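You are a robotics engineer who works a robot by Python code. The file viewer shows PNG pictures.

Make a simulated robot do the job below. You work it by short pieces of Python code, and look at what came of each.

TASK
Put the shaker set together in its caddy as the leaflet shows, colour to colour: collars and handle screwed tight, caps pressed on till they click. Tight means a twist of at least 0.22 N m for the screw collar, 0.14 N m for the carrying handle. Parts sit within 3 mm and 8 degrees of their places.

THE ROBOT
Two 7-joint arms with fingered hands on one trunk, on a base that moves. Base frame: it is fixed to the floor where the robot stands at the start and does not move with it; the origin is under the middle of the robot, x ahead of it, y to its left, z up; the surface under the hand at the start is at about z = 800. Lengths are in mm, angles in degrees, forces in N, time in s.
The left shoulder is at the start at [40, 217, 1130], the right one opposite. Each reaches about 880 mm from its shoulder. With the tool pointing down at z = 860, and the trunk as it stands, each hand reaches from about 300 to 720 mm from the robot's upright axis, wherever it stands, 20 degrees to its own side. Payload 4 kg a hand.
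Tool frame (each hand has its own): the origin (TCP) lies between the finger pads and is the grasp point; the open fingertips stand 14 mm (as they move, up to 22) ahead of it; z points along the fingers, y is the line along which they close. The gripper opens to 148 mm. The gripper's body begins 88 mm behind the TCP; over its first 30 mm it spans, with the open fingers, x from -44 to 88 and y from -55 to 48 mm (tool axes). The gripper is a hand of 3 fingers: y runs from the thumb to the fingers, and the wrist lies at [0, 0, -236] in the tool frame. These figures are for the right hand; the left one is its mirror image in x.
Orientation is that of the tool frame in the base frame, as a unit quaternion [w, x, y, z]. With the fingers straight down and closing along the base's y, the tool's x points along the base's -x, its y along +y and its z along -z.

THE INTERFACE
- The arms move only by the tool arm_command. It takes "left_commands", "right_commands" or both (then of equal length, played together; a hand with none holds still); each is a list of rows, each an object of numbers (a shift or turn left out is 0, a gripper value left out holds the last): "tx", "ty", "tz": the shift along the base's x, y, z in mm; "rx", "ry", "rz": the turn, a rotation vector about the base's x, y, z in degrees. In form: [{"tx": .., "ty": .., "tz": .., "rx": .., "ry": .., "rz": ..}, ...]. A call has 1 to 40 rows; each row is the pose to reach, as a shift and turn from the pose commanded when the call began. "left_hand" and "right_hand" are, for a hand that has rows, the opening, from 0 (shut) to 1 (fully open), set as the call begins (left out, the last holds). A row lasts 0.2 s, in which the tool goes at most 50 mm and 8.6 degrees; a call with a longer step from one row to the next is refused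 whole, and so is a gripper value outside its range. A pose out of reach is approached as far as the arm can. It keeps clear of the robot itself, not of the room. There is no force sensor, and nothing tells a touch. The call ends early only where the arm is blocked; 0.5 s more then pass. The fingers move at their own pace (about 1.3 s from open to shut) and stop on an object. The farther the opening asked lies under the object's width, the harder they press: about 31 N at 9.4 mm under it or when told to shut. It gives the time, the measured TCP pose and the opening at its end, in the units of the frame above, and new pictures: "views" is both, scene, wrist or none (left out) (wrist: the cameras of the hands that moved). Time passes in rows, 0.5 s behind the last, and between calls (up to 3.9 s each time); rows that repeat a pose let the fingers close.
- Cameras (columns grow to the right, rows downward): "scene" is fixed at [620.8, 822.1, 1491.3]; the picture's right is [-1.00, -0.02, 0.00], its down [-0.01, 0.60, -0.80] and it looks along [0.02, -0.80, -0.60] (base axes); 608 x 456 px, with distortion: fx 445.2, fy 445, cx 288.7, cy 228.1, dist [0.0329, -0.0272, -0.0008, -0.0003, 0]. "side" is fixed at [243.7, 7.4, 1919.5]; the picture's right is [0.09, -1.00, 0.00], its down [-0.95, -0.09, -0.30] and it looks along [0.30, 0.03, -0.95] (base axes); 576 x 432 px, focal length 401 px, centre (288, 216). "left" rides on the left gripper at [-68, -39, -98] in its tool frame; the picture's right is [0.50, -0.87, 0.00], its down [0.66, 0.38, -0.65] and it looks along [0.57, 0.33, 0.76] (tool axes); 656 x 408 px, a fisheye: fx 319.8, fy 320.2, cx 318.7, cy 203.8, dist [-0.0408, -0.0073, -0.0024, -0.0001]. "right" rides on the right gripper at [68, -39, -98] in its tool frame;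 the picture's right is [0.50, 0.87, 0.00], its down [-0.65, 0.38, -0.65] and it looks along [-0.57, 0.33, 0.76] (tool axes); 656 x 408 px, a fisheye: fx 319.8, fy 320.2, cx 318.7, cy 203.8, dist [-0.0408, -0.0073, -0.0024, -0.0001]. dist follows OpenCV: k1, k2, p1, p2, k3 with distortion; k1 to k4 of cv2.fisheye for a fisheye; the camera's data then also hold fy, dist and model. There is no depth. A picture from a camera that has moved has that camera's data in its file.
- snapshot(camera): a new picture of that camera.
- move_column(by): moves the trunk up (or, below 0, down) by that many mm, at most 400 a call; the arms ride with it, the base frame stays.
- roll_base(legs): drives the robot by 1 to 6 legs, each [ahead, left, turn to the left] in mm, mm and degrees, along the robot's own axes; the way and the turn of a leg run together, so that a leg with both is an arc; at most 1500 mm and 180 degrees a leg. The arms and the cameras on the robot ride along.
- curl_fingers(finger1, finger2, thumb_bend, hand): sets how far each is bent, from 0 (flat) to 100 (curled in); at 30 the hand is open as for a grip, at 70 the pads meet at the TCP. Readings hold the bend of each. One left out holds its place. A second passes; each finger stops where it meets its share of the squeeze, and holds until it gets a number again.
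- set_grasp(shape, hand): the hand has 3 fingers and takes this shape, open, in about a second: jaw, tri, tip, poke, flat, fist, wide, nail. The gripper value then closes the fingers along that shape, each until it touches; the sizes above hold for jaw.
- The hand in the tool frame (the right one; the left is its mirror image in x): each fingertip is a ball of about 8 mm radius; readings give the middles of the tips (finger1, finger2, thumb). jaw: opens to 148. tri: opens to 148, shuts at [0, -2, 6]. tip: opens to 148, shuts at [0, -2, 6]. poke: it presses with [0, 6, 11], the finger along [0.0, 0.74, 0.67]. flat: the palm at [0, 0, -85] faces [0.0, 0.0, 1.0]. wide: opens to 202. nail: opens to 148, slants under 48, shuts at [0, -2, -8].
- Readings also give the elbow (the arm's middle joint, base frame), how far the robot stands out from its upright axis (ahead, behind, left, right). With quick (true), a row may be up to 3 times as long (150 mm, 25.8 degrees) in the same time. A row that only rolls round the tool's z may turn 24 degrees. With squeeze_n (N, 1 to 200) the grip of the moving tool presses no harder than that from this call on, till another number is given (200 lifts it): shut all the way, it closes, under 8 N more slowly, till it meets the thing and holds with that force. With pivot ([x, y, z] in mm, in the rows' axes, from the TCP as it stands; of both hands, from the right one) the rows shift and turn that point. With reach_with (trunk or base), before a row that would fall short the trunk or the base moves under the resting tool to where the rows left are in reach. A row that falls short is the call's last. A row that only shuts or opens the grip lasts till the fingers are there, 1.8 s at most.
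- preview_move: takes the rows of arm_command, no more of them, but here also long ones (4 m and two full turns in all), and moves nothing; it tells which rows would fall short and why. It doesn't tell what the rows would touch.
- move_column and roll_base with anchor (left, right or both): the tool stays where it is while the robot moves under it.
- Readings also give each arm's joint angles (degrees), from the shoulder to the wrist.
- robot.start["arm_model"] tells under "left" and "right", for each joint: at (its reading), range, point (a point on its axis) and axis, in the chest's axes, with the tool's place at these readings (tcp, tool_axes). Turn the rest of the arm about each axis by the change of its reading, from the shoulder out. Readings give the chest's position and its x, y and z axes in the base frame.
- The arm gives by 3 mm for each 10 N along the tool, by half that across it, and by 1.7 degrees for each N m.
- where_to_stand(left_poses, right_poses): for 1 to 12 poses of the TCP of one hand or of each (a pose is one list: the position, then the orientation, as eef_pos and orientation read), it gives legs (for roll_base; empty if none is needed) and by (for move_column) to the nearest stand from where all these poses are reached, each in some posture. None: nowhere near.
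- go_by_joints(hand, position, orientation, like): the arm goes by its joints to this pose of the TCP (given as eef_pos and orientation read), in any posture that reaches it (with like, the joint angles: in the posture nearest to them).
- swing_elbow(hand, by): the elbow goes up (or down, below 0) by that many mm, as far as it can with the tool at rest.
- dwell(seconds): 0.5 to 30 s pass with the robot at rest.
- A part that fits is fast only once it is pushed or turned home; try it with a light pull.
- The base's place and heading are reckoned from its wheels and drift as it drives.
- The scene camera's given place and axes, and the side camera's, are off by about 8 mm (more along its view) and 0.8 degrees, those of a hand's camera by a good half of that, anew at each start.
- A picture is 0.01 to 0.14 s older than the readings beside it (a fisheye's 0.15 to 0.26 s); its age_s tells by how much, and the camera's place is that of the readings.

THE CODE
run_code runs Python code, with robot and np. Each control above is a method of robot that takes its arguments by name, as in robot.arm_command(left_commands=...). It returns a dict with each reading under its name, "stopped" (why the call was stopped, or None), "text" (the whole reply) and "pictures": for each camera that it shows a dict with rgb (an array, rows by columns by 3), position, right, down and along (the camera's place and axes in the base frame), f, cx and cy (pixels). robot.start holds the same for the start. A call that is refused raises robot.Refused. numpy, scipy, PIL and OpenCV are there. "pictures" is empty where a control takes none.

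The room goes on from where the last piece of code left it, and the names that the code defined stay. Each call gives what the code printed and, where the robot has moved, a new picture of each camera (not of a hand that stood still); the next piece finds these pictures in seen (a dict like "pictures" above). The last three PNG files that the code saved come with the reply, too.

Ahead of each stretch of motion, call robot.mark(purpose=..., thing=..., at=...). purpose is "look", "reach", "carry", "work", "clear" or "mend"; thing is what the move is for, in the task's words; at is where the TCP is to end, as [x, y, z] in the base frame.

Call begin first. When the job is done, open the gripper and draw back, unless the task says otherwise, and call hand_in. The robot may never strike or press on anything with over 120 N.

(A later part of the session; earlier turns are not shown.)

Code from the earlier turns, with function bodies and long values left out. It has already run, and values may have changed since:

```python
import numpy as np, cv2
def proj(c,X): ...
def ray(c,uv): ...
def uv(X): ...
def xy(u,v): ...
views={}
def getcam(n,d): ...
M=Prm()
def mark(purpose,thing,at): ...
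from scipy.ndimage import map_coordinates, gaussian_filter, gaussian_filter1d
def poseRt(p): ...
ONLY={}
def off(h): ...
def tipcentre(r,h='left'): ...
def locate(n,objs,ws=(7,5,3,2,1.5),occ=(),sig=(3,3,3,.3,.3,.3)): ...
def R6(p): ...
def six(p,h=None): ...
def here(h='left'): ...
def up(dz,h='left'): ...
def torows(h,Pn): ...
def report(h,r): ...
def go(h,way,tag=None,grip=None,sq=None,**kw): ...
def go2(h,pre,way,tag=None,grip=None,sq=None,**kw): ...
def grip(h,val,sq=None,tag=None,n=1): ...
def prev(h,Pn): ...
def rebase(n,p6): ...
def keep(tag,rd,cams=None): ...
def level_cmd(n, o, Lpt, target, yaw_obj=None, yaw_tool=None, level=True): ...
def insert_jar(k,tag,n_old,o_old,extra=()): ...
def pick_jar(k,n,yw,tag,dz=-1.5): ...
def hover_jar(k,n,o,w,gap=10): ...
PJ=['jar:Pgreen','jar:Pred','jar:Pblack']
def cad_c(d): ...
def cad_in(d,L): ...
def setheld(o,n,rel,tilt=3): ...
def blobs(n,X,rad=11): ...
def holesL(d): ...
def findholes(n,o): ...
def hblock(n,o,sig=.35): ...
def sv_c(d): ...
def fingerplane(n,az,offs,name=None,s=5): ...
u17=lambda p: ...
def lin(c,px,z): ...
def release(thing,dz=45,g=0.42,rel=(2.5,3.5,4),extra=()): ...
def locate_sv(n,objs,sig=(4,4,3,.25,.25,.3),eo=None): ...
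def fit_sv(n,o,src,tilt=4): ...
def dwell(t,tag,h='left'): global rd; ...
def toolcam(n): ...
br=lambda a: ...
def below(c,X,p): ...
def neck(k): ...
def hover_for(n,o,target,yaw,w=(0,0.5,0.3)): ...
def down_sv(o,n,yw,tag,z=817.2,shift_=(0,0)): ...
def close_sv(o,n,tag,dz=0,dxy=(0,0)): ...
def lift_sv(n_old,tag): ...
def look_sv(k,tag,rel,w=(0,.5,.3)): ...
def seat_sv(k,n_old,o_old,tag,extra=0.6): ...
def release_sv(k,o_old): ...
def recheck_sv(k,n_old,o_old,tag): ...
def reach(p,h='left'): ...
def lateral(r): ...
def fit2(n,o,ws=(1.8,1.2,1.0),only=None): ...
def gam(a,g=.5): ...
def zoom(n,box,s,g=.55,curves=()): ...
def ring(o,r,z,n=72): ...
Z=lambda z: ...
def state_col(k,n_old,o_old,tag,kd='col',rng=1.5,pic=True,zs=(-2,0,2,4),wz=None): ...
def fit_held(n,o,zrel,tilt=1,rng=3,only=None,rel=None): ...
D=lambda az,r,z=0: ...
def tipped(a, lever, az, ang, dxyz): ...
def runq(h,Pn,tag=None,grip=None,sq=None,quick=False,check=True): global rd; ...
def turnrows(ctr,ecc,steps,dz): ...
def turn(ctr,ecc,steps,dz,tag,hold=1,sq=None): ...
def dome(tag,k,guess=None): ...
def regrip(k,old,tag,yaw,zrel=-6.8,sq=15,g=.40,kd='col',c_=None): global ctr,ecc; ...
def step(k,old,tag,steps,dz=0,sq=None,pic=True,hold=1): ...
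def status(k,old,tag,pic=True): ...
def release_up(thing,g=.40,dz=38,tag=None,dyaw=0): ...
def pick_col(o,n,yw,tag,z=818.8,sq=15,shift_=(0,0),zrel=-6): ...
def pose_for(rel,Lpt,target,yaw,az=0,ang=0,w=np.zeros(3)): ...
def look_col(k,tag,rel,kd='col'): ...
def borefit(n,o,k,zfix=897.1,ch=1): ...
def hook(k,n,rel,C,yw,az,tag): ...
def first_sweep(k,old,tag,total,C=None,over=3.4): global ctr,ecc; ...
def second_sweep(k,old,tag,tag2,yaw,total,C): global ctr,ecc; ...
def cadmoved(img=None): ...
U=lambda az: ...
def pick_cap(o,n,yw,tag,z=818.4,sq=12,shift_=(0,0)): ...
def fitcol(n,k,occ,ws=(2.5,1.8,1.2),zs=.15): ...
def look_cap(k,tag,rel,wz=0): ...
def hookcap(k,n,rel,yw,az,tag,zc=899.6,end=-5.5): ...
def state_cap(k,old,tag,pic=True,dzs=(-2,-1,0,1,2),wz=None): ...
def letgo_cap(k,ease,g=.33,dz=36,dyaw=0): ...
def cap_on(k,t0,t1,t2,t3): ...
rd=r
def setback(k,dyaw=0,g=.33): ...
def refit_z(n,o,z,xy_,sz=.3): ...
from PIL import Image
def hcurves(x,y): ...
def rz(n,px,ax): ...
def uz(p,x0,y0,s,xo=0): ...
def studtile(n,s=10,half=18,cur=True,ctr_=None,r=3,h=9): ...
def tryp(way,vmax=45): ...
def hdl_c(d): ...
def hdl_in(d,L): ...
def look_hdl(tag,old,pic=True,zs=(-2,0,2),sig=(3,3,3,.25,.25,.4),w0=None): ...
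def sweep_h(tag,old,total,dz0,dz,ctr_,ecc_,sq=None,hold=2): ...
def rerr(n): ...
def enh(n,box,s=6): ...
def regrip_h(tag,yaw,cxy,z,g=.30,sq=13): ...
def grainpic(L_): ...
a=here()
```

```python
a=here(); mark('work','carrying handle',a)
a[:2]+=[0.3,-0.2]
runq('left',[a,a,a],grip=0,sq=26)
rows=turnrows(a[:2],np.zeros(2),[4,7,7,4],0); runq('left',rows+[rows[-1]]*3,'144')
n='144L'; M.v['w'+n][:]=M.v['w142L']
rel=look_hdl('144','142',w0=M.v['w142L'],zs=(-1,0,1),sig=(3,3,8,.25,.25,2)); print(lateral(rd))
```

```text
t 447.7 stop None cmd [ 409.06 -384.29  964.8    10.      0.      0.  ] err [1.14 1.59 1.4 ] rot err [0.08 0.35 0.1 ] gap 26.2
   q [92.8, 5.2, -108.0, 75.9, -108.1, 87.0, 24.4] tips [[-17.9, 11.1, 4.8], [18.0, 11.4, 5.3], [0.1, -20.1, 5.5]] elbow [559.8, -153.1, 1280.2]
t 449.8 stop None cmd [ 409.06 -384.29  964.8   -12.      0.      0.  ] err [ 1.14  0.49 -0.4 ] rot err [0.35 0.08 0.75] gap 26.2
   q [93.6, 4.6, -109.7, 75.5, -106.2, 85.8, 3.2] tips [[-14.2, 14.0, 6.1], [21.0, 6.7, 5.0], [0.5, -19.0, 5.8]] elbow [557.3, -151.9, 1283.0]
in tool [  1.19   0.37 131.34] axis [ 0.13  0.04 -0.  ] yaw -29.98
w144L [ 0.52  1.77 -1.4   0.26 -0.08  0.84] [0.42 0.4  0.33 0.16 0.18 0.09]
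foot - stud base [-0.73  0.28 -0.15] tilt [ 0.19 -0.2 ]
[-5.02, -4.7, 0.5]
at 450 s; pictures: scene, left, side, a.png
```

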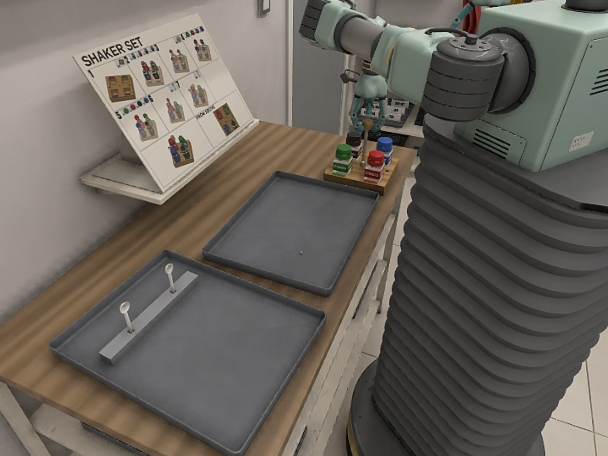

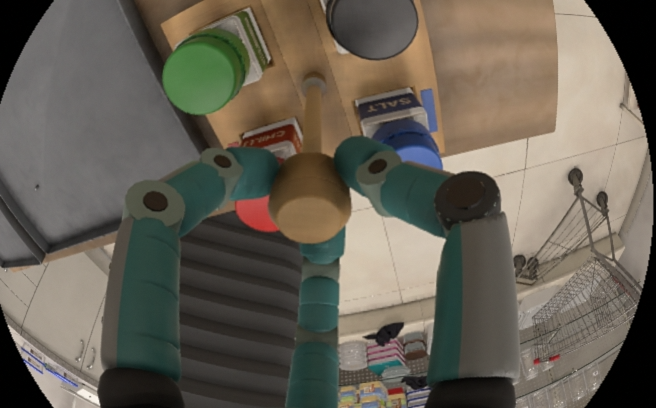

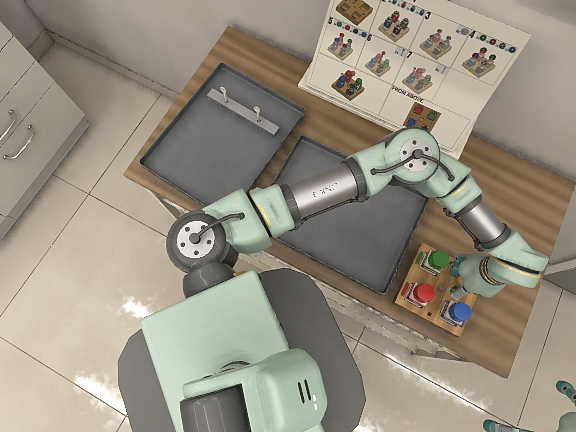

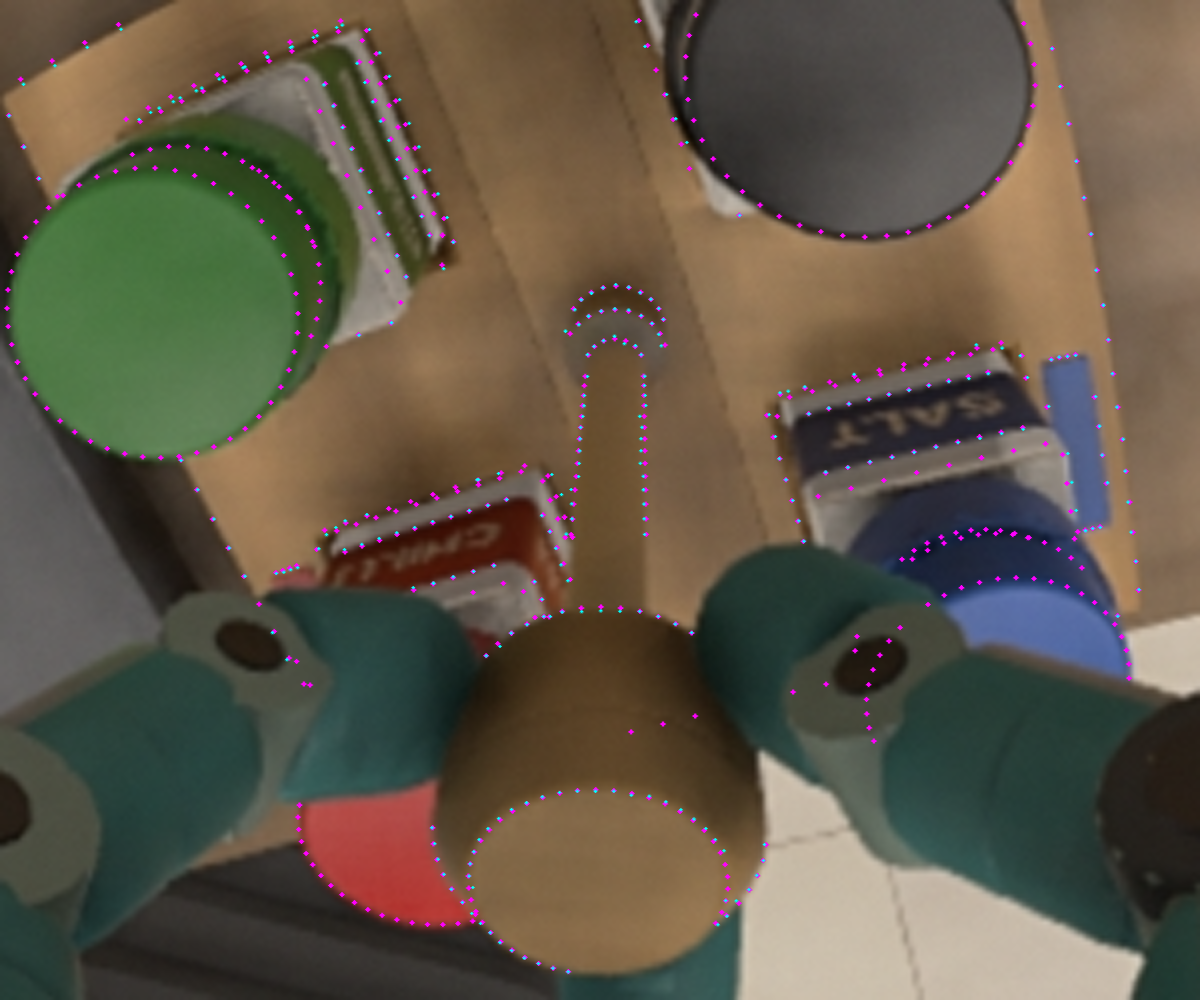

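```python
def virt(n,target,fov_px=2000,size=(500,500),up_=(0,0,1),px=None,g=.8):
    c=getcam(n,M.v); d=np.array(ray(c,np.array(px,float))).ravel() if px is not None else np.array(target)-c['position']; d=d/np.linalg.norm(d)
    r=np.cross(d,up_); r/=np.linalg.norm(r); dn=np.cross(d,r)
    X,Y=np.meshgrid(np.arange(size[0])-size[0]/2,np.arange(size[1])-size[1]/2)
    P=c['position']+300*(d+X.reshape(-1,1)/fov_px*r+Y.reshape(-1,1)/fov_px*dn); q=proj(c,P).astype(np.float32)
    return gam(cv2.remap(views[n]['rgb'],q[:,0].reshape(size[1],size[0]),q[:,1].reshape(size[1],size[0]),cv2.INTER_CUBIC),g)
A=[virt('127L',None,2200,px=(573,368)),virt('133L',None,3500,px=(558,390)),virt('138L',None,3500,px=(558,390))]
B=[virt('49L',M.v['sp1']+[0,0,-30],1500),virt('49L',M.v['sp2']+[0,0,-30],1500),virt('129L',None,3000,px=(606,312))]
Image.fromarray(np.vstack([np.hstack(A),np.hstack(B)])).save('h1.png')
for n in sorted([k for k in views if k.endswith('L') and k[:-1].isdigit()],key=lambda s:int(s[:-1])):
    c=getcam(n,M.v)
    for s_ in('sp1','sp2'):
        P=proj(c,M.v[s_][None])[0]; Xc=M.v[s_]-c['position']
        if (np.array(c['along'])@Xc>0) and np.all((P>0)&(P<[656,408])) and np.linalg.norm(Xc)<450: print(n,s_,np.round(P),round(np.linalg.norm(Xc)))
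```

```text
9L sp1 [76. 54.] 211
9L sp2 [212. 167.] 198
10L sp2 [165. 262.] 149
13L sp2 [412. 143.] 188
14L sp2 [450. 239.] 130
17L sp1 [583. 124.] 251
17L sp2 [542. 238.] 314
18L sp1 [643. 189.] 212
18L sp2 [573. 303.] 283
21L sp1 [518. 213.] 124
21L sp2 [410. 350.] 209
22L sp1 [570. 326.] 101
23L sp1 [571. 329.] 106
24L sp1 [571. 329.] 106
25L sp1 [588. 312.] 99
26L sp1 [581. 318.] 102
27L sp1 [553. 257.] 111
27L sp2 [419. 383.] 199
28L sp1 [566. 328.] 104
29L sp1 [567. 329.] 104
30L sp1 [560. 307.] 106
31L sp1 [560. 307.] 106
41L sp1 [481. 331.] 181
41L sp2 [422. 390.] 286
42L sp1 [501. 392.] 169
43L sp1 [500. 393.] 170
44L sp1 [495. 372.] 172
49L sp1 [250. 319.] 153
49L sp2 [355. 380.] 248
50L sp1 [244. 408.] 137
52L sp1 [244. 383.] 140
at 450 s; pictures: h1.png
```

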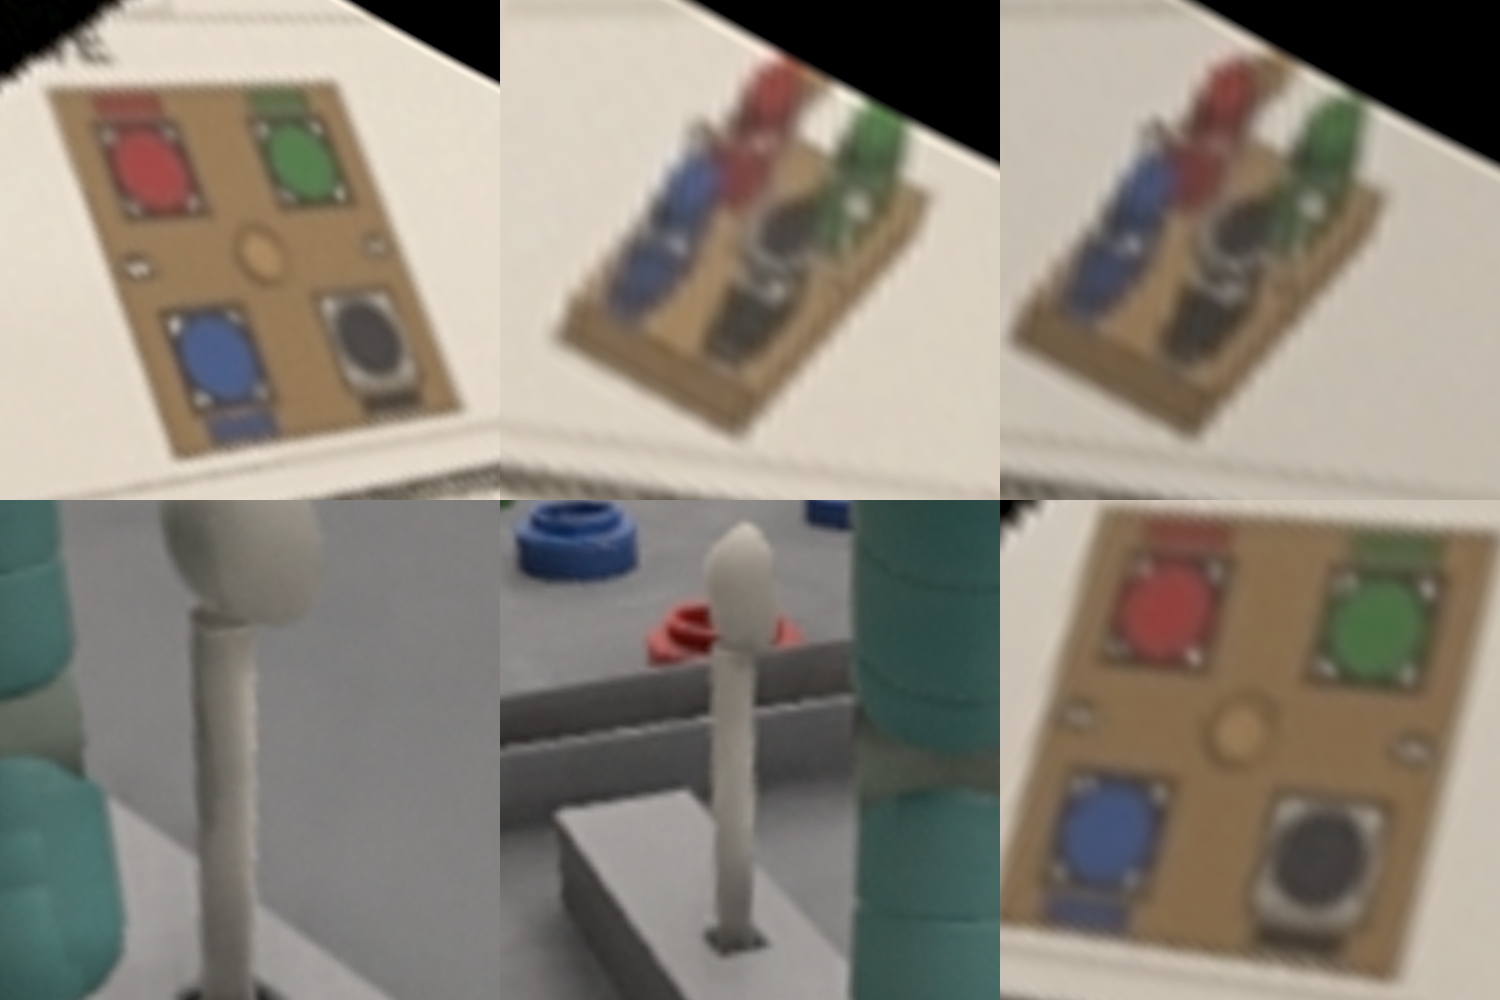

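```python
T=[]
for n,s_ in [('9L','sp1'),('9L','sp2'),('10L','sp2'),('13L','sp2'),('14L','sp2'),('21L','sp1'),('27L','sp1'),('30L','sp1'),('41L','sp1'),('49L','sp1'),('49L','sp2'),('17L','sp1')]:
    c=getcam(n,M.v); X=M.v[s_]+[0,0,-28]; D_=np.linalg.norm(X-c['position']); a=virt(n,X,6*D_,size=(280,600)).copy(); v=c['position']-X
    cv2.putText(a,'%s %s az%d el%d'%(n,s_,np.degrees(np.arctan2(v[1],v[0])),np.degrees(np.arcsin(v[2]/D_))),(2,14),0,.5,(255,255,0),1); T.append(a)
Image.fromarray(np.vstack([np.hstack(T[:6]),np.hstack(T[6:])])).save('h1.png')
```

```text
at 450 s; pictures: h1.png
```

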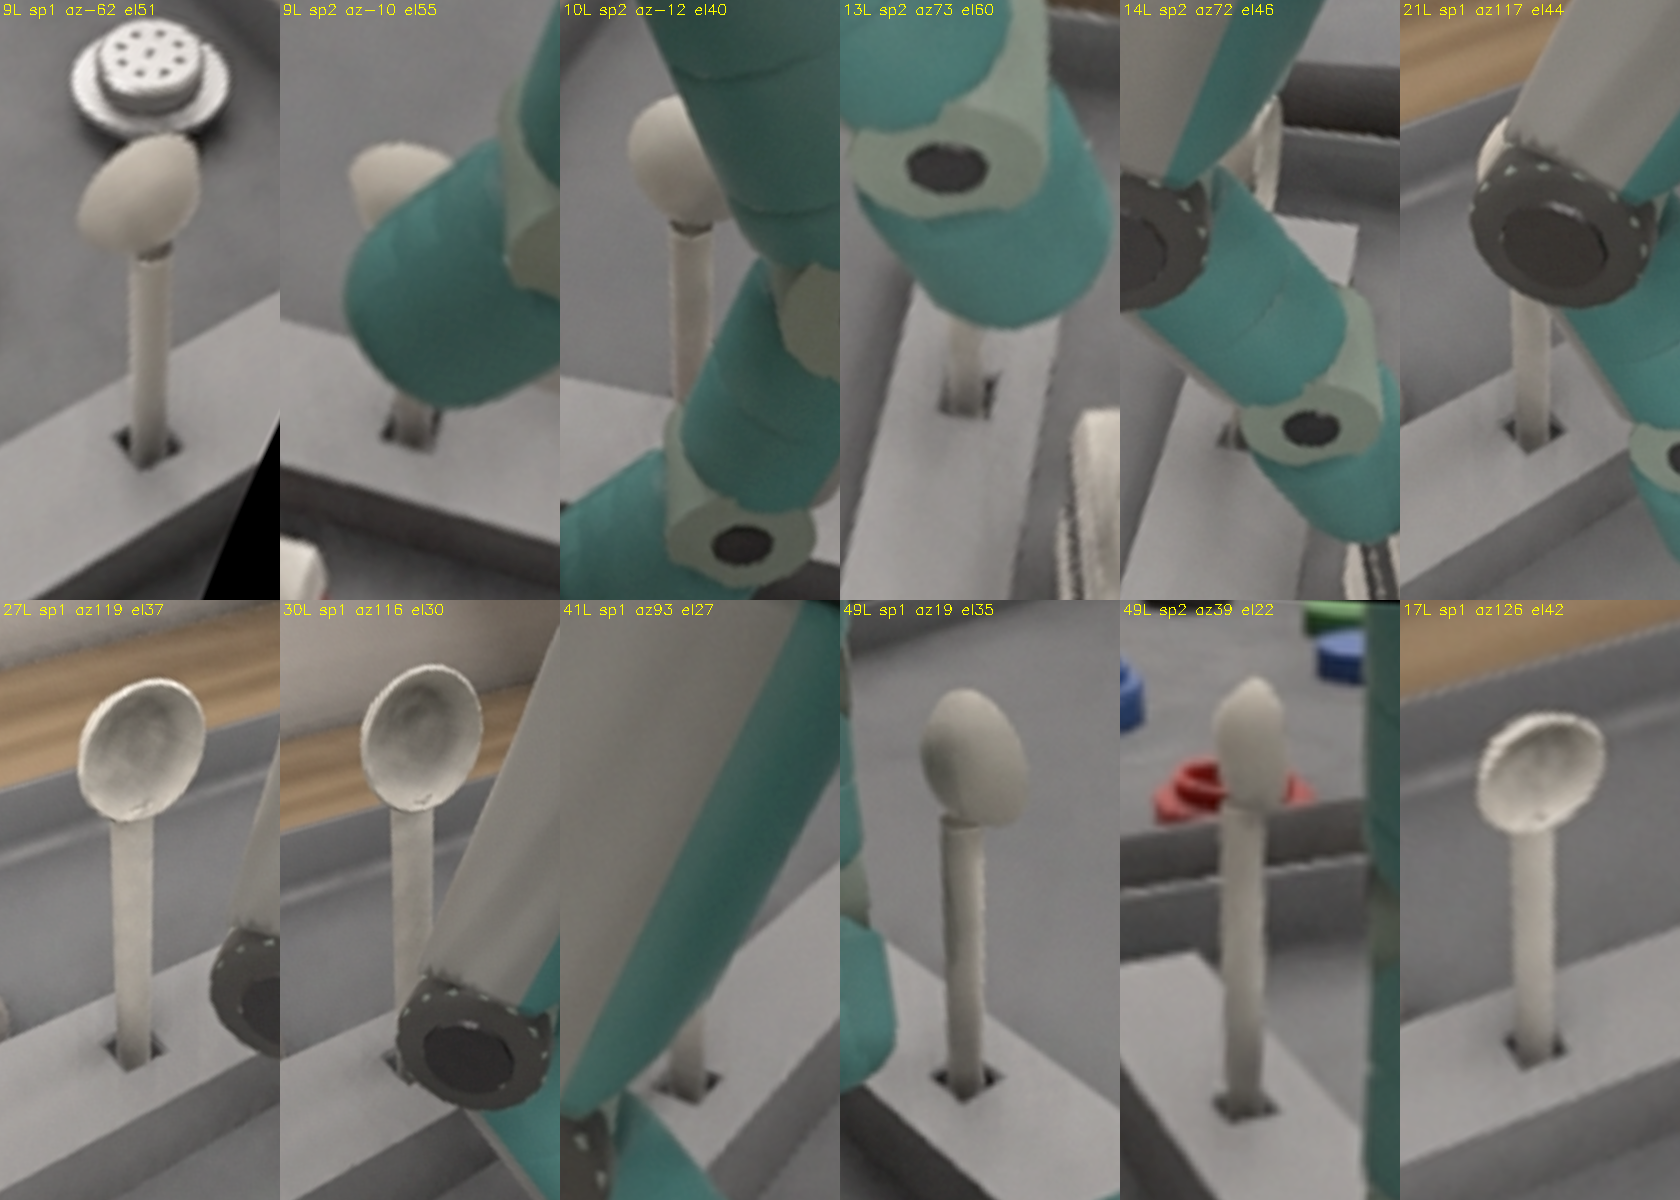

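```python
from scipy.optimize import least_squares
SD=np.array([3.2,3.0,10.5,12.5,11.5,7.0])  # stem r, rim offset, half width, half height, bowl centre over neck, depth
def sp_curves(dim,camL,zlo=-45):
    rs,ox,b,c,zc,dep=dim; out={}
    t=np.linspace(0,2*np.pi,48,endpoint=False)
    out['rim']=(np.c_[np.full(48,ox),b*np.cos(t),zc+c*np.sin(t)],np.c_[np.zeros(48),-b*np.sin(t),c*np.cos(t)])
    S=np.array([dep,b,c]); C_=np.array([ox,0,zc]); q=(camL-C_)/S; L=np.linalg.norm(q); u=q/L; e1=np.cross(u,[0,0,1.]); e1/=np.linalg.norm(e1); e2=np.cross(u,e1); r=np.sqrt(1-1/L**2)
    P=u/L+r*(np.outer(np.cos(t),e1)+np.outer(np.sin(t),e2)); Tg=(-np.outer(np.sin(t),e1)+np.outer(np.cos(t),e2))
    out['back']=(C_+P*S,Tg*S)
    a=np.arctan2(camL[1],camL[0]); da=np.arccos(rs/np.hypot(*camL[:2])); zz=np.linspace(zlo,-5,16)
    for i in(-1,1): out['s%d'%i]=(np.c_[np.full(16,rs*np.cos(a+i*da)),np.full(16,rs*np.sin(a+i*da)),zz],np.tile([0,0,1.],(16,1)))
    return out
def sp_vis(dim,camL,K):
    rs,ox,b,c,zc,dep=dim; S=np.array([dep,b,c]); C_=np.array([ox,0,zc]); v={}
    P=K['rim'][0]; nrm=(P-C_)/S**2; fr=((camL-P)*nrm).sum(1)/np.linalg.norm(camL-P,axis=1)/np.linalg.norm(nrm,axis=1)
    v['rim']=(fr<-.05 if camL[0]>ox else fr>.05)&~((np.abs(P[:,1])<4.5)&(P[:,2]<zc))
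    P=K['back'][0]; v['back']=(P[:,0]<ox-.3)&~((np.abs(P[:,1])<5)&(P[:,2]<4))
    for k in('s-1','s1'):
        P=K[k][0]; s=np.linspace(0,45,46); d=camL-P; d/=np.linalg.norm(d,axis=1)[:,None]; Q=P[:,None]+s[None,:,None]*d[:,None]
        v[k]=~((np.linalg.norm((Q-C_)/(S+1),axis=2)<1)&(Q[...,0]<ox+1)).any(1)
    return v
def sp_proj(cam,pose,dim,zlo=-45):
    R,t=poseRt(pose); camL=R.T@(cam['position']-t); K=sp_curves(dim,camL,zlo); out={}
    for k,(P,Tg) in K.items():
        Tg=Tg/np.linalg.norm(Tg,axis=1)[:,None]; p=proj(cam,P@R.T+t); tg=proj(cam,(P+.05*Tg)@R.T+t)-p; tg/=np.linalg.norm(tg,axis=1)[:,None]; out[k]=(p,np.c_[tg[:,1],-tg[:,0]])
    return out,K,camL
def sp_edges(n,cam,pose,dim,w,zlo=-45,gmin=2.5,mask=True):
    c=views[n]
    if 'fl' not in c: c['fl']=gaussian_filter(c['rgb'].astype(float),(.5,.5,0))
    pr_,K,camL=sp_proj(cam,pose,dim,zlo); vis=sp_vis(dim,camL,K); res=[]
    f=c['fl']; teal=(f[...,1]-f[...,0]>9); teal=cv2.dilate(teal.astype(np.uint8),np.ones((5,5)))>0
    for k,(p,nn) in pr_.items():
        i=np.clip(np.round(p).astype(int),0,[655,407]); ok=vis[k]&(p>3).all(1)&(p<[652,404]).all(1)
        if mask: ok&=~teal[i[:,1],i[:,0]]
        idx=np.where(ok)[0]
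        if not len(idx): continue
        p=p[idx]; nn=nn[idx]; s=np.arange(-w-1,w+1.01,.1); tg=np.c_[-nn[:,1],nn[:,0]]; pf=0
        for a in(-1,0,1):
            Q=p[:,None]+s[None,:,None]*nn[:,None]+a*.8*tg[:,None]; pf=pf+np.stack([map_coordinates(f[...,j],[Q[...,1],Q[...,0]],order=1,mode='nearest') for j in range(3)],-1)/3
        G=gaussian_filter1d(pf,4,axis=1,order=1,mode='nearest')*10; g=np.linalg.norm(G,axis=-1)/np.sqrt(3)
        pk=(g[:,1:-1]>g[:,:-2])&(g[:,1:-1]>=g[:,2:])&(np.abs(s[1:-1])<=w)&(g[:,1:-1]>gmin)
        sc_=np.where(pk,np.sqrt(g[:,1:-1])*np.exp(-.5*(s[1:-1]/(.9*w))**2),0); j=sc_.argmax(1); ok=sc_.max(1)>0
        res.append((k,idx[ok],(p+s[j+1][:,None]*nn)[ok],nn[ok]))
    return res
def sp_res(cam,pose,dim,Ed,zlo=-45):
    pr_,_,_=sp_proj(cam,pose,dim,zlo); return np.concatenate([((pr_[k][0][i]-q)*nn).sum(1) for k,i,q,nn in Ed]+[np.zeros(0)])
def shifted(n,d): c=dict(getcam(n,M.v)); c['position']=c['position']+d; return c
def sp_tile(n,cam,pose,dim,Ed=None,s=6,box=None,zlo=-45):
    pr_,K,camL=sp_proj(cam,pose,dim,zlo); vis=sp_vis(dim,camL,K); P=np.vstack([p[vis[k]] for k,(p,_) in pr_.items()])
    if box is None: cx,cy=(P.min(0)+P.max(0))/2; box=(int(np.clip(cx-40,0,576)),int(np.clip(cy-60,0,288))); box=box+(box[0]+80,box[1]+120)
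    a=zoom(n,box,s,.8)
    for Q,col in [(P,(255,0,255))]+([(np.vstack([e[2] for e in Ed]),(0,255,255))] if Ed else []):
        for p in Q: cv2.circle(a,(int(round((p[0]+.5-box[0])*s-.5)),int(round((p[1]+.5-box[1])*s-.5))),1,col,-1)
    return a
VS=['27L','17L','49L','9L','30L']; x0=np.r_[919.3,262.,878.,152.6,0,0,SD,np.zeros(15)]; x=x0.copy(); sg=np.r_[3,3,3,6,4,4,.5,1.5,1.5,1.5,2,2,np.full(15,.8)]
for w in(5,3,2,1.5):
    Es=[sp_edges(n,shifted(n,x[12+3*i:15+3*i]),x[:6],x[6:12],w,zlo=-45 if n!='30L' else -22) for i,n in enumerate(VS)]
    f=lambda x:np.r_[np.concatenate([sp_res(shifted(n,x[12+3*i:15+3*i]),x[:6],x[6:12],Es[i],zlo=-45 if n!='30L' else -22) for i,n in enumerate(VS)])/.7,(x-x0)/sg]
    x=least_squares(f,x,loss='soft_l1',max_nfev=15).x
print(x[:6].round(2),x[6:12].round(2),x[12:].round(1))
Image.fromarray(np.hstack([sp_tile(n,shifted(n,x[12+3*i:15+3*i]),x[:6],x[6:12],Es[i],4,zlo=-45 if n!='30L' else -22) for i,n in enumerate(VS)])).save('h1.png'); XS1=x.copy()
```

```text
[921.32 260.79 877.54 152.78   0.31  -0.1 ] [ 3.41  3.75 10.8  10.76 11.35  7.11] [ 0.1  0.  -0.1 -0.  -0.3 -0.  -0.1 -0.1  0.6 -0.1 -0.   0.1  0.   0.5 -0.5]
at 450 s; pictures: h1.png
```

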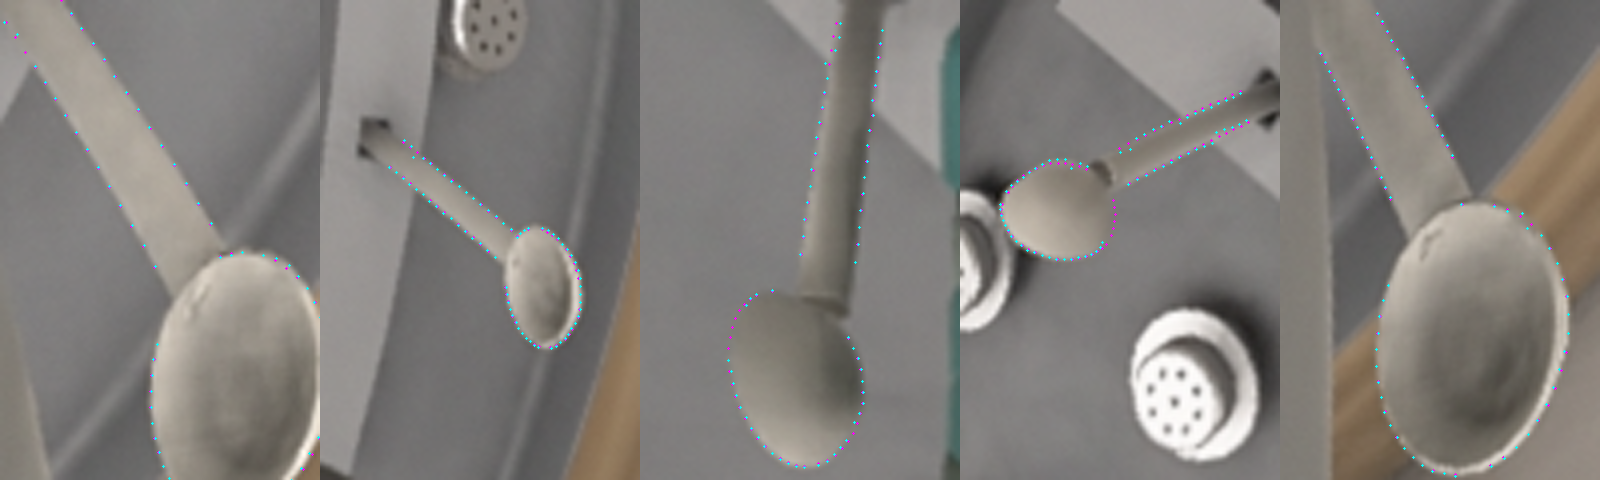

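```python
def tri2(obs):
    A=np.zeros((3,3)); b=np.zeros(3)
    for c,px in obs:
        d=np.array(ray(c,np.array(px,float))).ravel(); d/=np.linalg.norm(d); P=np.eye(3)-np.outer(d,d); A+=P; b+=P@c['position']
    return np.linalg.solve(A,b)
cS=getcam('4S',M.v); cT=getcam('4T',M.v); print(cS['position'],cT['position'])
FA=tri2([(getcam('127L',M.v),(571.6,368.3)),(getcam('129L',M.v),(607.5,313)),(getcam('132L',M.v),(48,361)),(cT,(421.5,119.5))]); print(FA,uv(FA))
FP=tri2([(cS,(181,152)),(cT,(348,85)),(getcam('133L',M.v),(558,392))]); print(FP,uv(FP))
S7=tri2([(cS,(198,96)),(cT,(418,78))]); print(S7,uv(S7))
for nm,a_,b_ in [('bl',(163,192),(300,83)),('br',(255,120),(458,153)),('tr',(197,14),(530,35))]:
    X=tri2([(cS,a_),(cT,b_)]); print(nm,X,uv(X))
```

```text
[ 619.    819.47 1487.4 ] [ 247.93    8.3  1903.02]
[ 790.87 -271.38 1022.63] [834.34  54.84]
[ 870.67  -85.38 1025.69] [836.17 257.23]
[ 853.62 -241.62 1094.17] [880.74 106.51]
bl [887.85  35.96 991.95] [805.2 375.8]
br [ 729.89 -378.99  975.95] [819.6  -67.96]
tr [ 868.71 -420.36 1239.25] [963.64 -52.56]
at 450 s; pictures: none, as the robot has not moved
```

```python
img=views['127L']['rgb'].astype(float)
mask=np.zeros((408,656),np.uint8)
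for poly in [[(85,408),(88,180),(150,135),(200,115),(262,120),(262,175),(215,185),(168,230),(188,408)],[(280,408),(283,225),(310,215),(338,225),(340,408)],[(358,125),(400,115),(470,165),(535,165),(540,408),(428,408),(460,235),(395,205),(358,165)]]:
    cv2.fillPoly(mask,[np.array(poly,np.int32)],1)
mask|=(img.sum(2)<15).astype(np.uint8); dist=cv2.distanceTransform(np.pad(1-mask,1),cv2.DIST_L2,3)[1:-1,1:-1]
c0=getcam('127L',M.v); p0=views['127L']['p6']; R0_=R6(p0); tp=R0_.T@(c0['position']-p0[:3]); ax_={k:R0_.T@np.array(c0[k]) for k in('right','down','along')}
def camat(p):
    R=R6(six(p)); c=dict(c0); c['position']=np.array(p[:3])+R@tp
    for k in ax_: c[k]=R@ax_[k]
    return c
vdir=np.r_[xy(0,1)[:2],0]; sdir=np.r_[np.array(xy(.51,0)[:2]),.86]
print(vdir,sdir)
TG={'FAl':FA+29*vdir,'FAr':FA-29*vdir,'FPl':FP+25*vdir+18*sdir,'FPr':FP-18*vdir-2*sdir}
best=[]
for u_ in (620,660,700):
  for v_ in range(-40,340,20):
    for z_ in (1000,1020,1040,1060):
      for yw in range(-140,-30,5):
        p=np.r_[xy(u_,v_)[:2],z_,yw]; c=camat(p); sc_={}
        for k,X in TG.items():
            if (X-c['position'])@c['along']<20: sc_[k]=0; continue
            q=proj(c,np.array([X,X+vdir,X+sdir])); i=np.round(q[0]).astype(int)
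            ok=0<=i[0]<656 and 0<=i[1]<408 and dist[i[1],i[0]]>12
            sc_[k]=ok*np.sqrt(abs(np.cross(np.r_[q[1]-q[0],0],np.r_[q[2]-q[0],0])[2]))
        best.append((sum(s**2 for s in sc_.values()),u_,v_,z_,yw,{k:round(s,2) for k,s in sc_.items()}))
best.sort(key=lambda t:-t[0])
for z_ in (1000,1020,1040,1060):
    for b in [b for b in best if b[3]==z_][:4]: print(b)
c=c0; X=FA; q=proj(c,np.array([X,X+vdir,X+sdir])); print('view127',np.sqrt(abs(np.cross(np.r_[q[1]-q[0],0],np.r_[q[2]-q[0],0])[2])))
```

```text
[0.39 0.92 0.  ] [ 0.47 -0.2   0.86]
(np.float64(5.641325048544172), 700, 40, 1000, -70, {'FAl': np.float64(1.45), 'FAr': np.float64(1.88), 'FPl': np.float64(0.0), 'FPr': np.float64(0.0)})
(np.float64(5.628284673444885), 700, 280, 1000, -90, {'FAl': 0, 'FAr': 0, 'FPl': np.float64(1.56), 'FPr': np.float64(1.79)})
(np.float64(5.608932545685466), 700, 60, 1000, -85, {'FAl': np.float64(1.51), 'FAr': np.float64(1.83), 'FPl': np.float64(0.0), 'FPr': np.float64(0.0)})
(np.float64(5.5491684648370185), 700, 260, 1000, -80, {'FAl': 0, 'FAr': 0, 'FPl': np.float64(1.5), 'FPr': np.float64(1.81)})
(np.float64(6.786652868221142), 700, 40, 1020, -55, {'FAl': np.float64(1.49), 'FAr': np.float64(1.95), 'FPl': np.float64(0.57), 'FPr': np.float64(0.68)})
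(np.float64(6.699656299664857), 700, 120, 1020, -105, {'FAl': np.float64(1.6), 'FAr': np.float64(1.59), 'FPl': np.float64(0.82), 'FPr': np.float64(0.98)})
(np.float64(6.471879715680455), 700, 280, 1020, -70, {'FAl': 0, 'FAr': 0, 'FPl': np.float64(1.68), 'FPr': np.float64(1.91)})
(np.float64(6.282506463041148), 700, 300, 1020, -80, {'FAl': 0, 'FAr': 0, 'FPl': np.float64(1.7), 'FPr': np.float64(1.84)})
(np.float64(6.422340359458848), 700, 120, 1040, -100, {'FAl': np.float64(1.55), 'FAr': np.float64(1.55), 'FPl': np.float64(0.82), 'FPr': np.float64(0.96)})
(np.float64(6.410109396012339), 700, 140, 1040, -105, {'FAl': np.float64(1.55), 'FAr': np.float64(1.47), 'FPl': np.float64(0.89), 'FPr': np.float64(1.04)})
(np.float64(6.353737459843957), 700, 280, 1040, -60, {'FAl': 0, 'FAr': 0, 'FPl': np.float64(1.7), 'FPr': np.float64(1.86)})
(np.float64(6.286766965177831), 700, 40, 1040, -50, {'FAl': np.float64(1.45), 'FAr': np.float64(1.84), 'FPl': np.float64(0.58), 'FPr': np.float64(0.69)})
(np.float64(6.0372521823527014), 700, 140, 1060, -100, {'FAl': np.float64(1.49), 'FAr': np.float64(1.42), 'FPl': np.float64(0.87), 'FPr': np.float64(1.01)})
(np.float64(6.00967104129313), 700, 120, 1060, -95, {'FAl': np.float64(1.49), 'FAr': np.float64(1.5), 'FPl': np.float64(0.81), 'FPr': np.float64(0.94)})
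(np.float64(5.8963080837415305), 700, 140, 1060, -105, {'FAl': np.float64(1.46), 'FAr': np.float64(1.4), 'FPl': np.float64(0.88), 'FPr': np.float64(1.02)})
(np.float64(5.85265415658811), 700, 160, 1060, -110, {'FAl': np.float64(1.43), 'FAr': np.float64(1.31), 'FPl': np.float64(0.95), 'FPr': np.float64(1.09)})
view127 0.6602965953473433
at 450 s; pictures: none, as the robot has not moved
```

```python
a=here(); b=a+Z(42); b[3]-=4; mark('clear','carrying handle',b)
go2('left',[up(.8),up(2),up(3.5)],[b],grip=.30,vmax=22)
L=np.r_[xy(698,120)[:2],1020,-105]; mark('reach','spoon',np.r_[864,153,895])
go('left',[(a[0]+25,a[1]+22,1018,-25),L],tag='145',hold=2)
n='145L'; M.v['w'+n][:3]=[0,2,0]
Image.fromarray(np.hstack([virt(n,FA,1500,size=(800,800),up_=sdir),virt(n,FP,2200,size=(800,800),up_=sdir)])).save('h1.png')
```

```text
t 452.4 stop None cmd [ 409.06 -384.29 1006.8   -16.      0.      0.  ] err [1.24 1.39 0.7 ] rot err [-0.11  0.02  0.13] gap 43.6
   q [98.2, 5.4, -108.6, 77.4, -103.9, 88.6, -2.4] tips [[-25.1, 15.4, 6.2], [26.4, 14.2, 6.5], [0.5, -30.1, 6.1]] elbow [558.4, -152.3, 1316.2]
t 456.3 stop None cmd [ 690.24 -158.66 1020.   -105.      0.      0.  ] err [0.86 2.16 1.8 ] rot err [ 0.18  0.14 -0.11] gap 43.6
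   q [113.5, 53.9, -126.5, 104.4, -104.5, 83.5, -114.3] tips [[-25.1, 15.4, 6.2], [26.4, 14.2, 6.5], [0.5, -30.1, 6.1]] elbow [731.4, 109.0, 1346.4]
at 456 s; pictures: scene, left, side, h1.png
```

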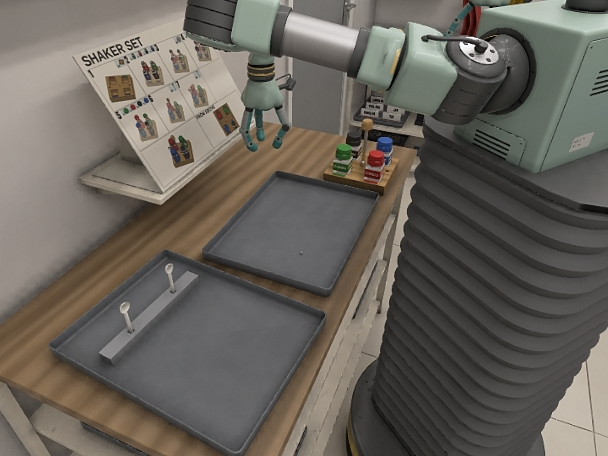

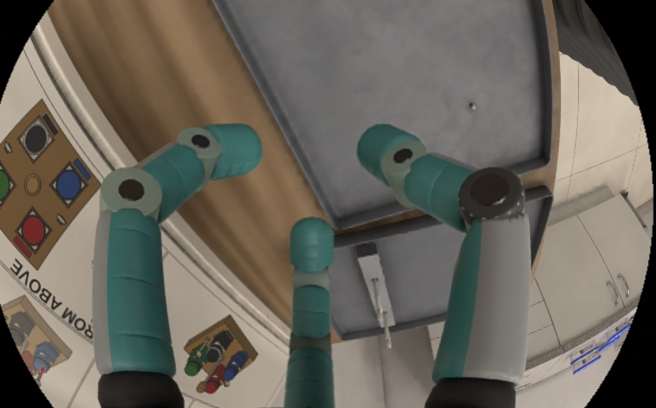

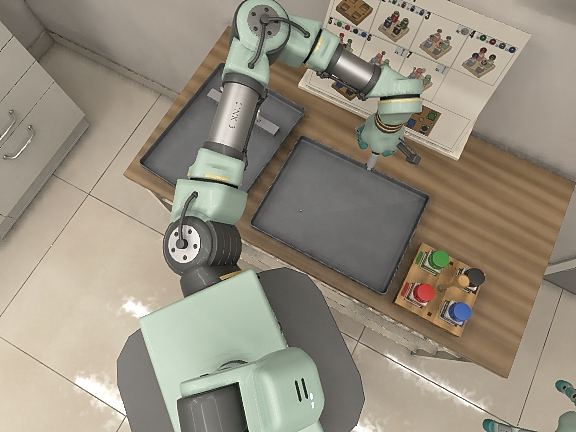

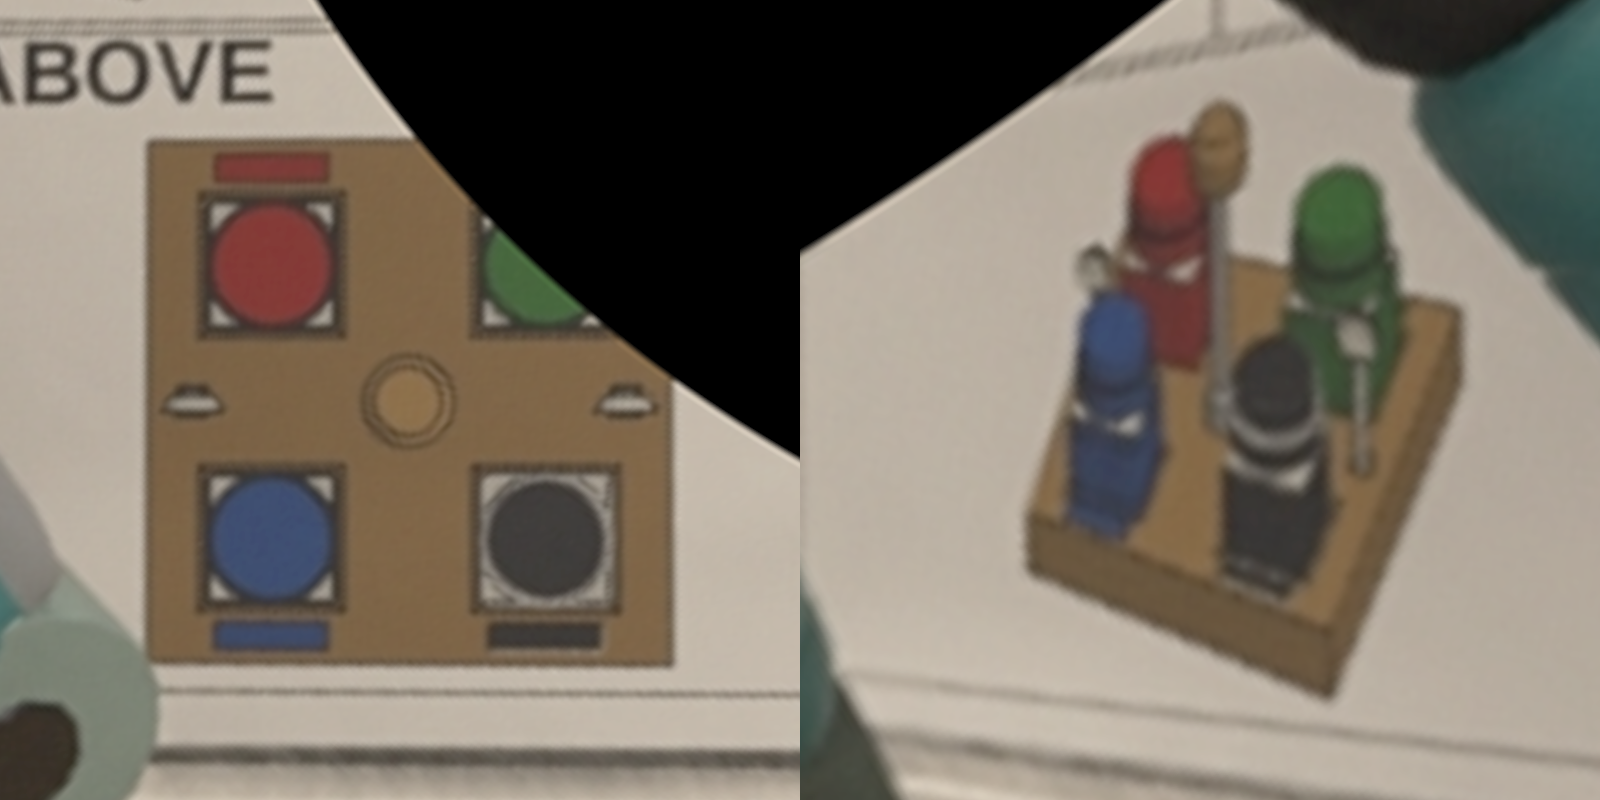

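```python
SD=XS1[6:12].copy(); SP1=XS1[:6].copy()
VS=['49L','10L','9L']; x0=np.r_[864.5,153.4,877.5,152.8,0,0,np.zeros(9)]; x=x0.copy(); sg=np.r_[3,3,1,4,3,3,np.full(9,.6)]
for w in(4,3,2,1.5):
    Es=[sp_edges(n,shifted(n,x[6+3*i:9+3*i]),x[:6],SD,w) for i,n in enumerate(VS)]
    f=lambda x:np.r_[np.concatenate([sp_res(shifted(n,x[6+3*i:9+3*i]),x[:6],SD,Es[i]) for i,n in enumerate(VS)])/.7,(x-x0)/sg]
    x=least_squares(f,x,loss='soft_l1',max_nfev=15).x
SP2=x[:6].copy(); print(x.round(2))
tg=np.r_[SP2[:2]-[0,2],921,-117.2]; mark('reach','spoon',tg)
go('left',[(*xy(700,330)[:2],978,-112),(*xy(720,440)[:2],942,-117),tuple(tg)],tag='146',hold=2)
def fit_sp(n,pose0,sg=(3,3,1.5,4,2,2),ws=(5,3,2,1.5),zlo=-45,pic=True,box=(250,50,370,220),s=6):
    cam=getcam(n,M.v); x0=np.array(pose0,float); x=x0.copy(); sg=np.array(sg,float)
    for w in ws:
        Ed=sp_edges(n,cam,x,SD,w,zlo); f=lambda x:np.r_[sp_res(cam,x,SD,Ed,zlo)/.7,(x-x0)/sg]
        r=least_squares(f,x,loss='soft_l1',max_nfev=20); x=r.x
    print('spoon',x.round(2),'sd',np.sqrt(np.diag(np.linalg.inv(r.jac.T@r.jac))).round(2),'n',{e[0]:len(e[1]) for e in Ed})
    if pic: Image.fromarray(np.hstack([sp_tile(n,cam,x,SD,Ed,s,box,zlo),zoom(n,box,s,.8)])).save('a.png')
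    return x
n='146L'; M.v['w'+n][:3]=[0,2,0.5]; X2=fit_sp(n,SP2); print(tipcentre(rd))
```

```text
[865.39 154.93 877.27 149.66  -0.33   0.86  -0.33   0.11   0.11   0.29   0.05   0.01  -0.01  -0.23  -0.04]
t 460.4 stop None cmd [ 865.39  152.93  921.   -117.2     0.      0.  ] err [2.11 1.67 0.  ] rot err [ 0.1   0.06 -0.03] gap 43.6
   q [15.7, 97.1, -47.3, 89.5, -100.8, 69.1, -172.3] tips [[-25.1, 15.4, 6.2], [26.4, 14.2, 6.5], [0.5, -30.1, 6.1]] elbow [698.3, 334.4, 1298.9]
spoon [866.6  156.87 876.85 152.67  -0.     0.72] sd [0.51 0.32 1.02 0.77 0.75 1.21] n {'rim': 17, 'back': 23, 's-1': 15, 's1': 8}
(array([ 0.3 , -0.26]), np.float64(29.839376852433524), np.float64(6.266666666666666))
at 460 s; pictures: scene, left, side, a.png
```

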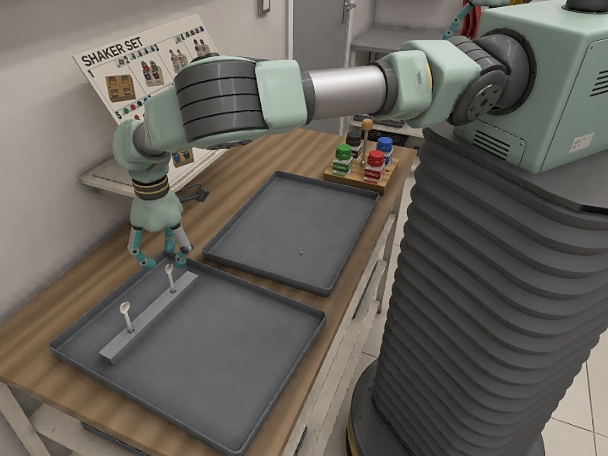

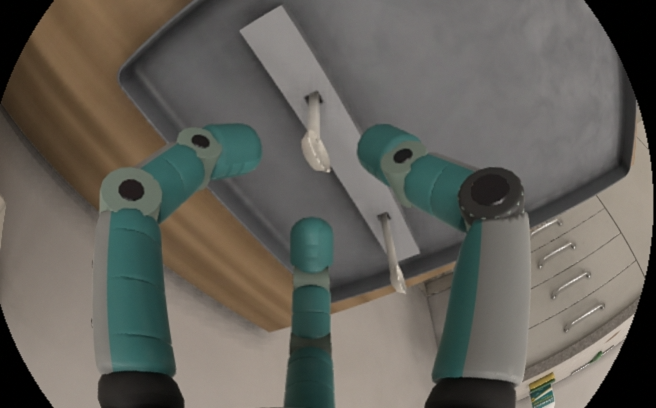

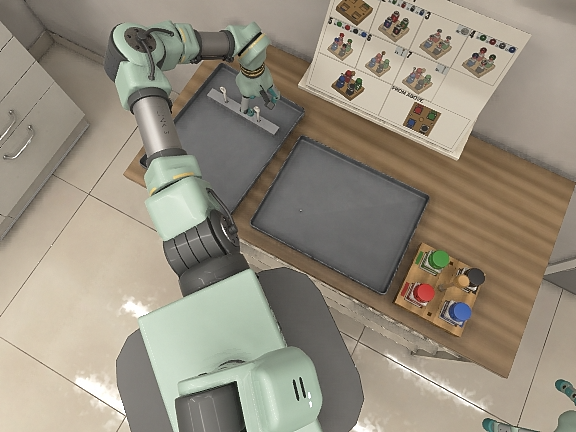

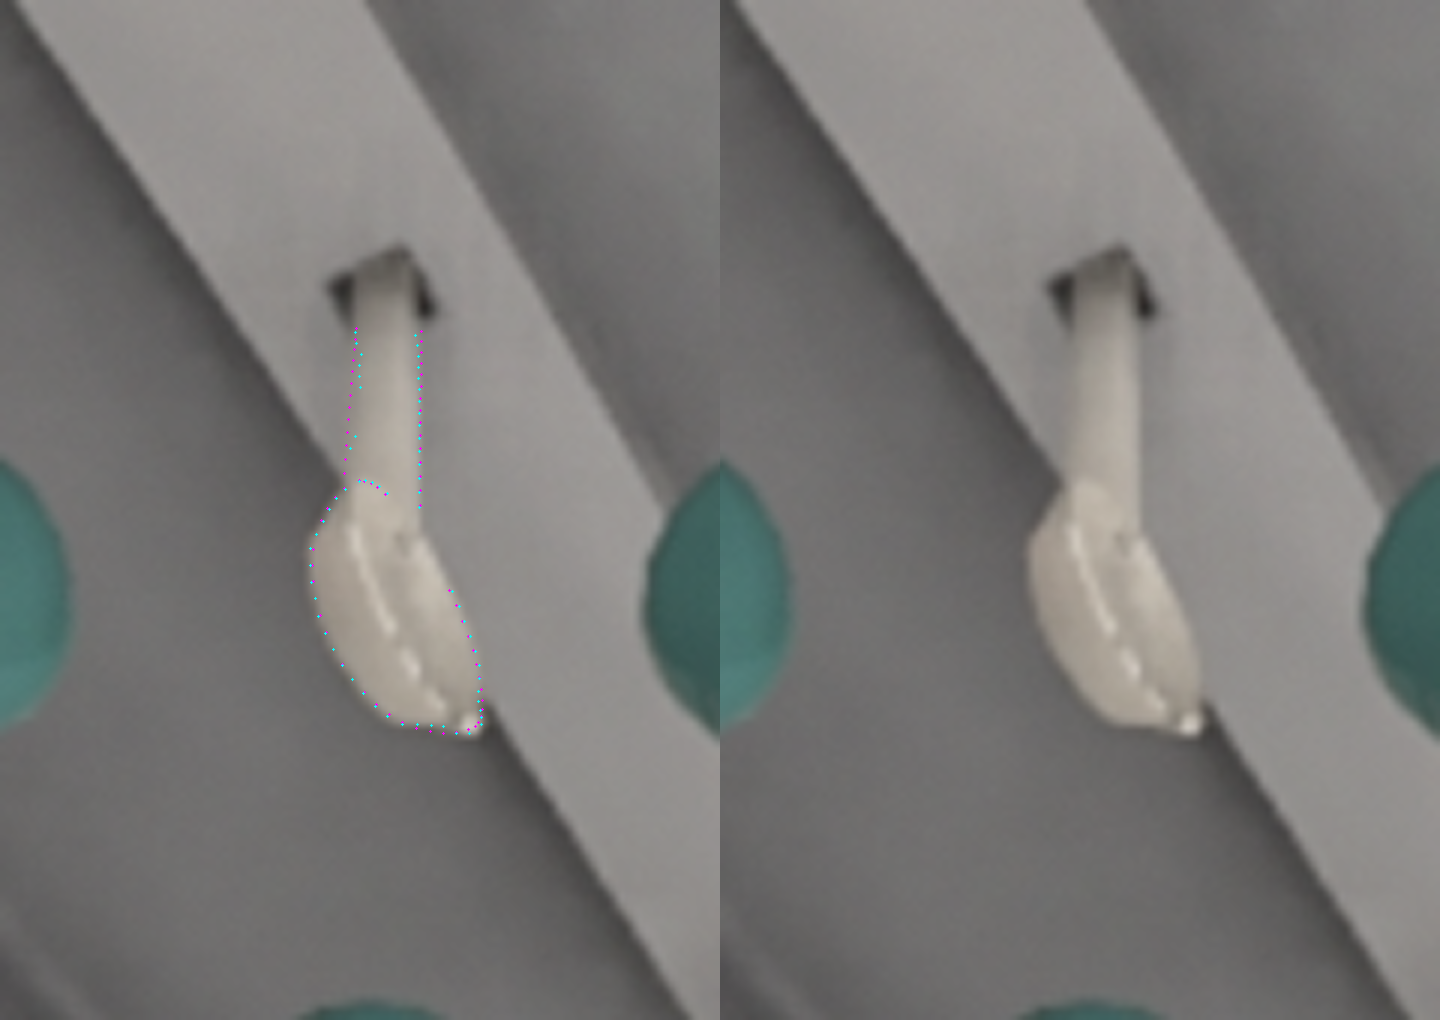

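```python
t=np.r_[866.3,156.7-2,893.8,-117.2]; mark('reach','spoon',t)
m=t.copy(); m[2]=908
go('left',[m,t],vmax=14)
grip('left',0,6,'147',n=2)
n='147L'; M.v['w'+n][:3]=[0,2,0.8]; X2b=fit_sp(n,np.r_[866.3,156.7,877.3,152.7,0,0],sg=(2,2,1,4,3,3),zlo=-48); print(tipcentre(rd),lateral(rd))
```

```text
t 461.7 stop None cmd [ 866.3  154.7  893.8 -117.2    0.     0. ] err [ 2.6  1.1 -0.1] rot err [-0.06  0.1  -0.03] gap 43.6
   q [14.7, 94.2, -48.1, 87.1, -101.5, 66.8, -172.1] tips [[-25.1, 15.4, 6.2], [26.4, 14.2, 6.5], [0.5, -30.1, 6.1]] elbow [702.1, 331.6, 1282.6]
t 464.0 stop None cmd [ 866.3  154.7  893.8 -117.2    0.     0. ] err [ 2.3  1.2 -0.3] rot err [ 0.1   0.06 -0.03] gap 6.1
   q [14.7, 94.2, -48.1, 87.1, -101.6, 66.9, -172.1] tips [[-10.0, 6.9, 4.0], [8.6, 5.8, 4.8], [-0.5, -10.8, 5.6]] elbow [702.1, 331.6, 1282.6]
spoon [867.15 156.79 877.11 146.68   2.9   -4.44] sd [0.62 0.4  0.99 3.05 1.31 2.08] n {'rim': 4, 'back': 2, 's-1': 10, 's1': 13}
(array([-1.06,  0.3 ]), np.float64(11.114060966624523), np.float64(4.8)) [-0.98, 0.72, -0.5]
at 464 s; pictures: scene, left, side, a.png
```

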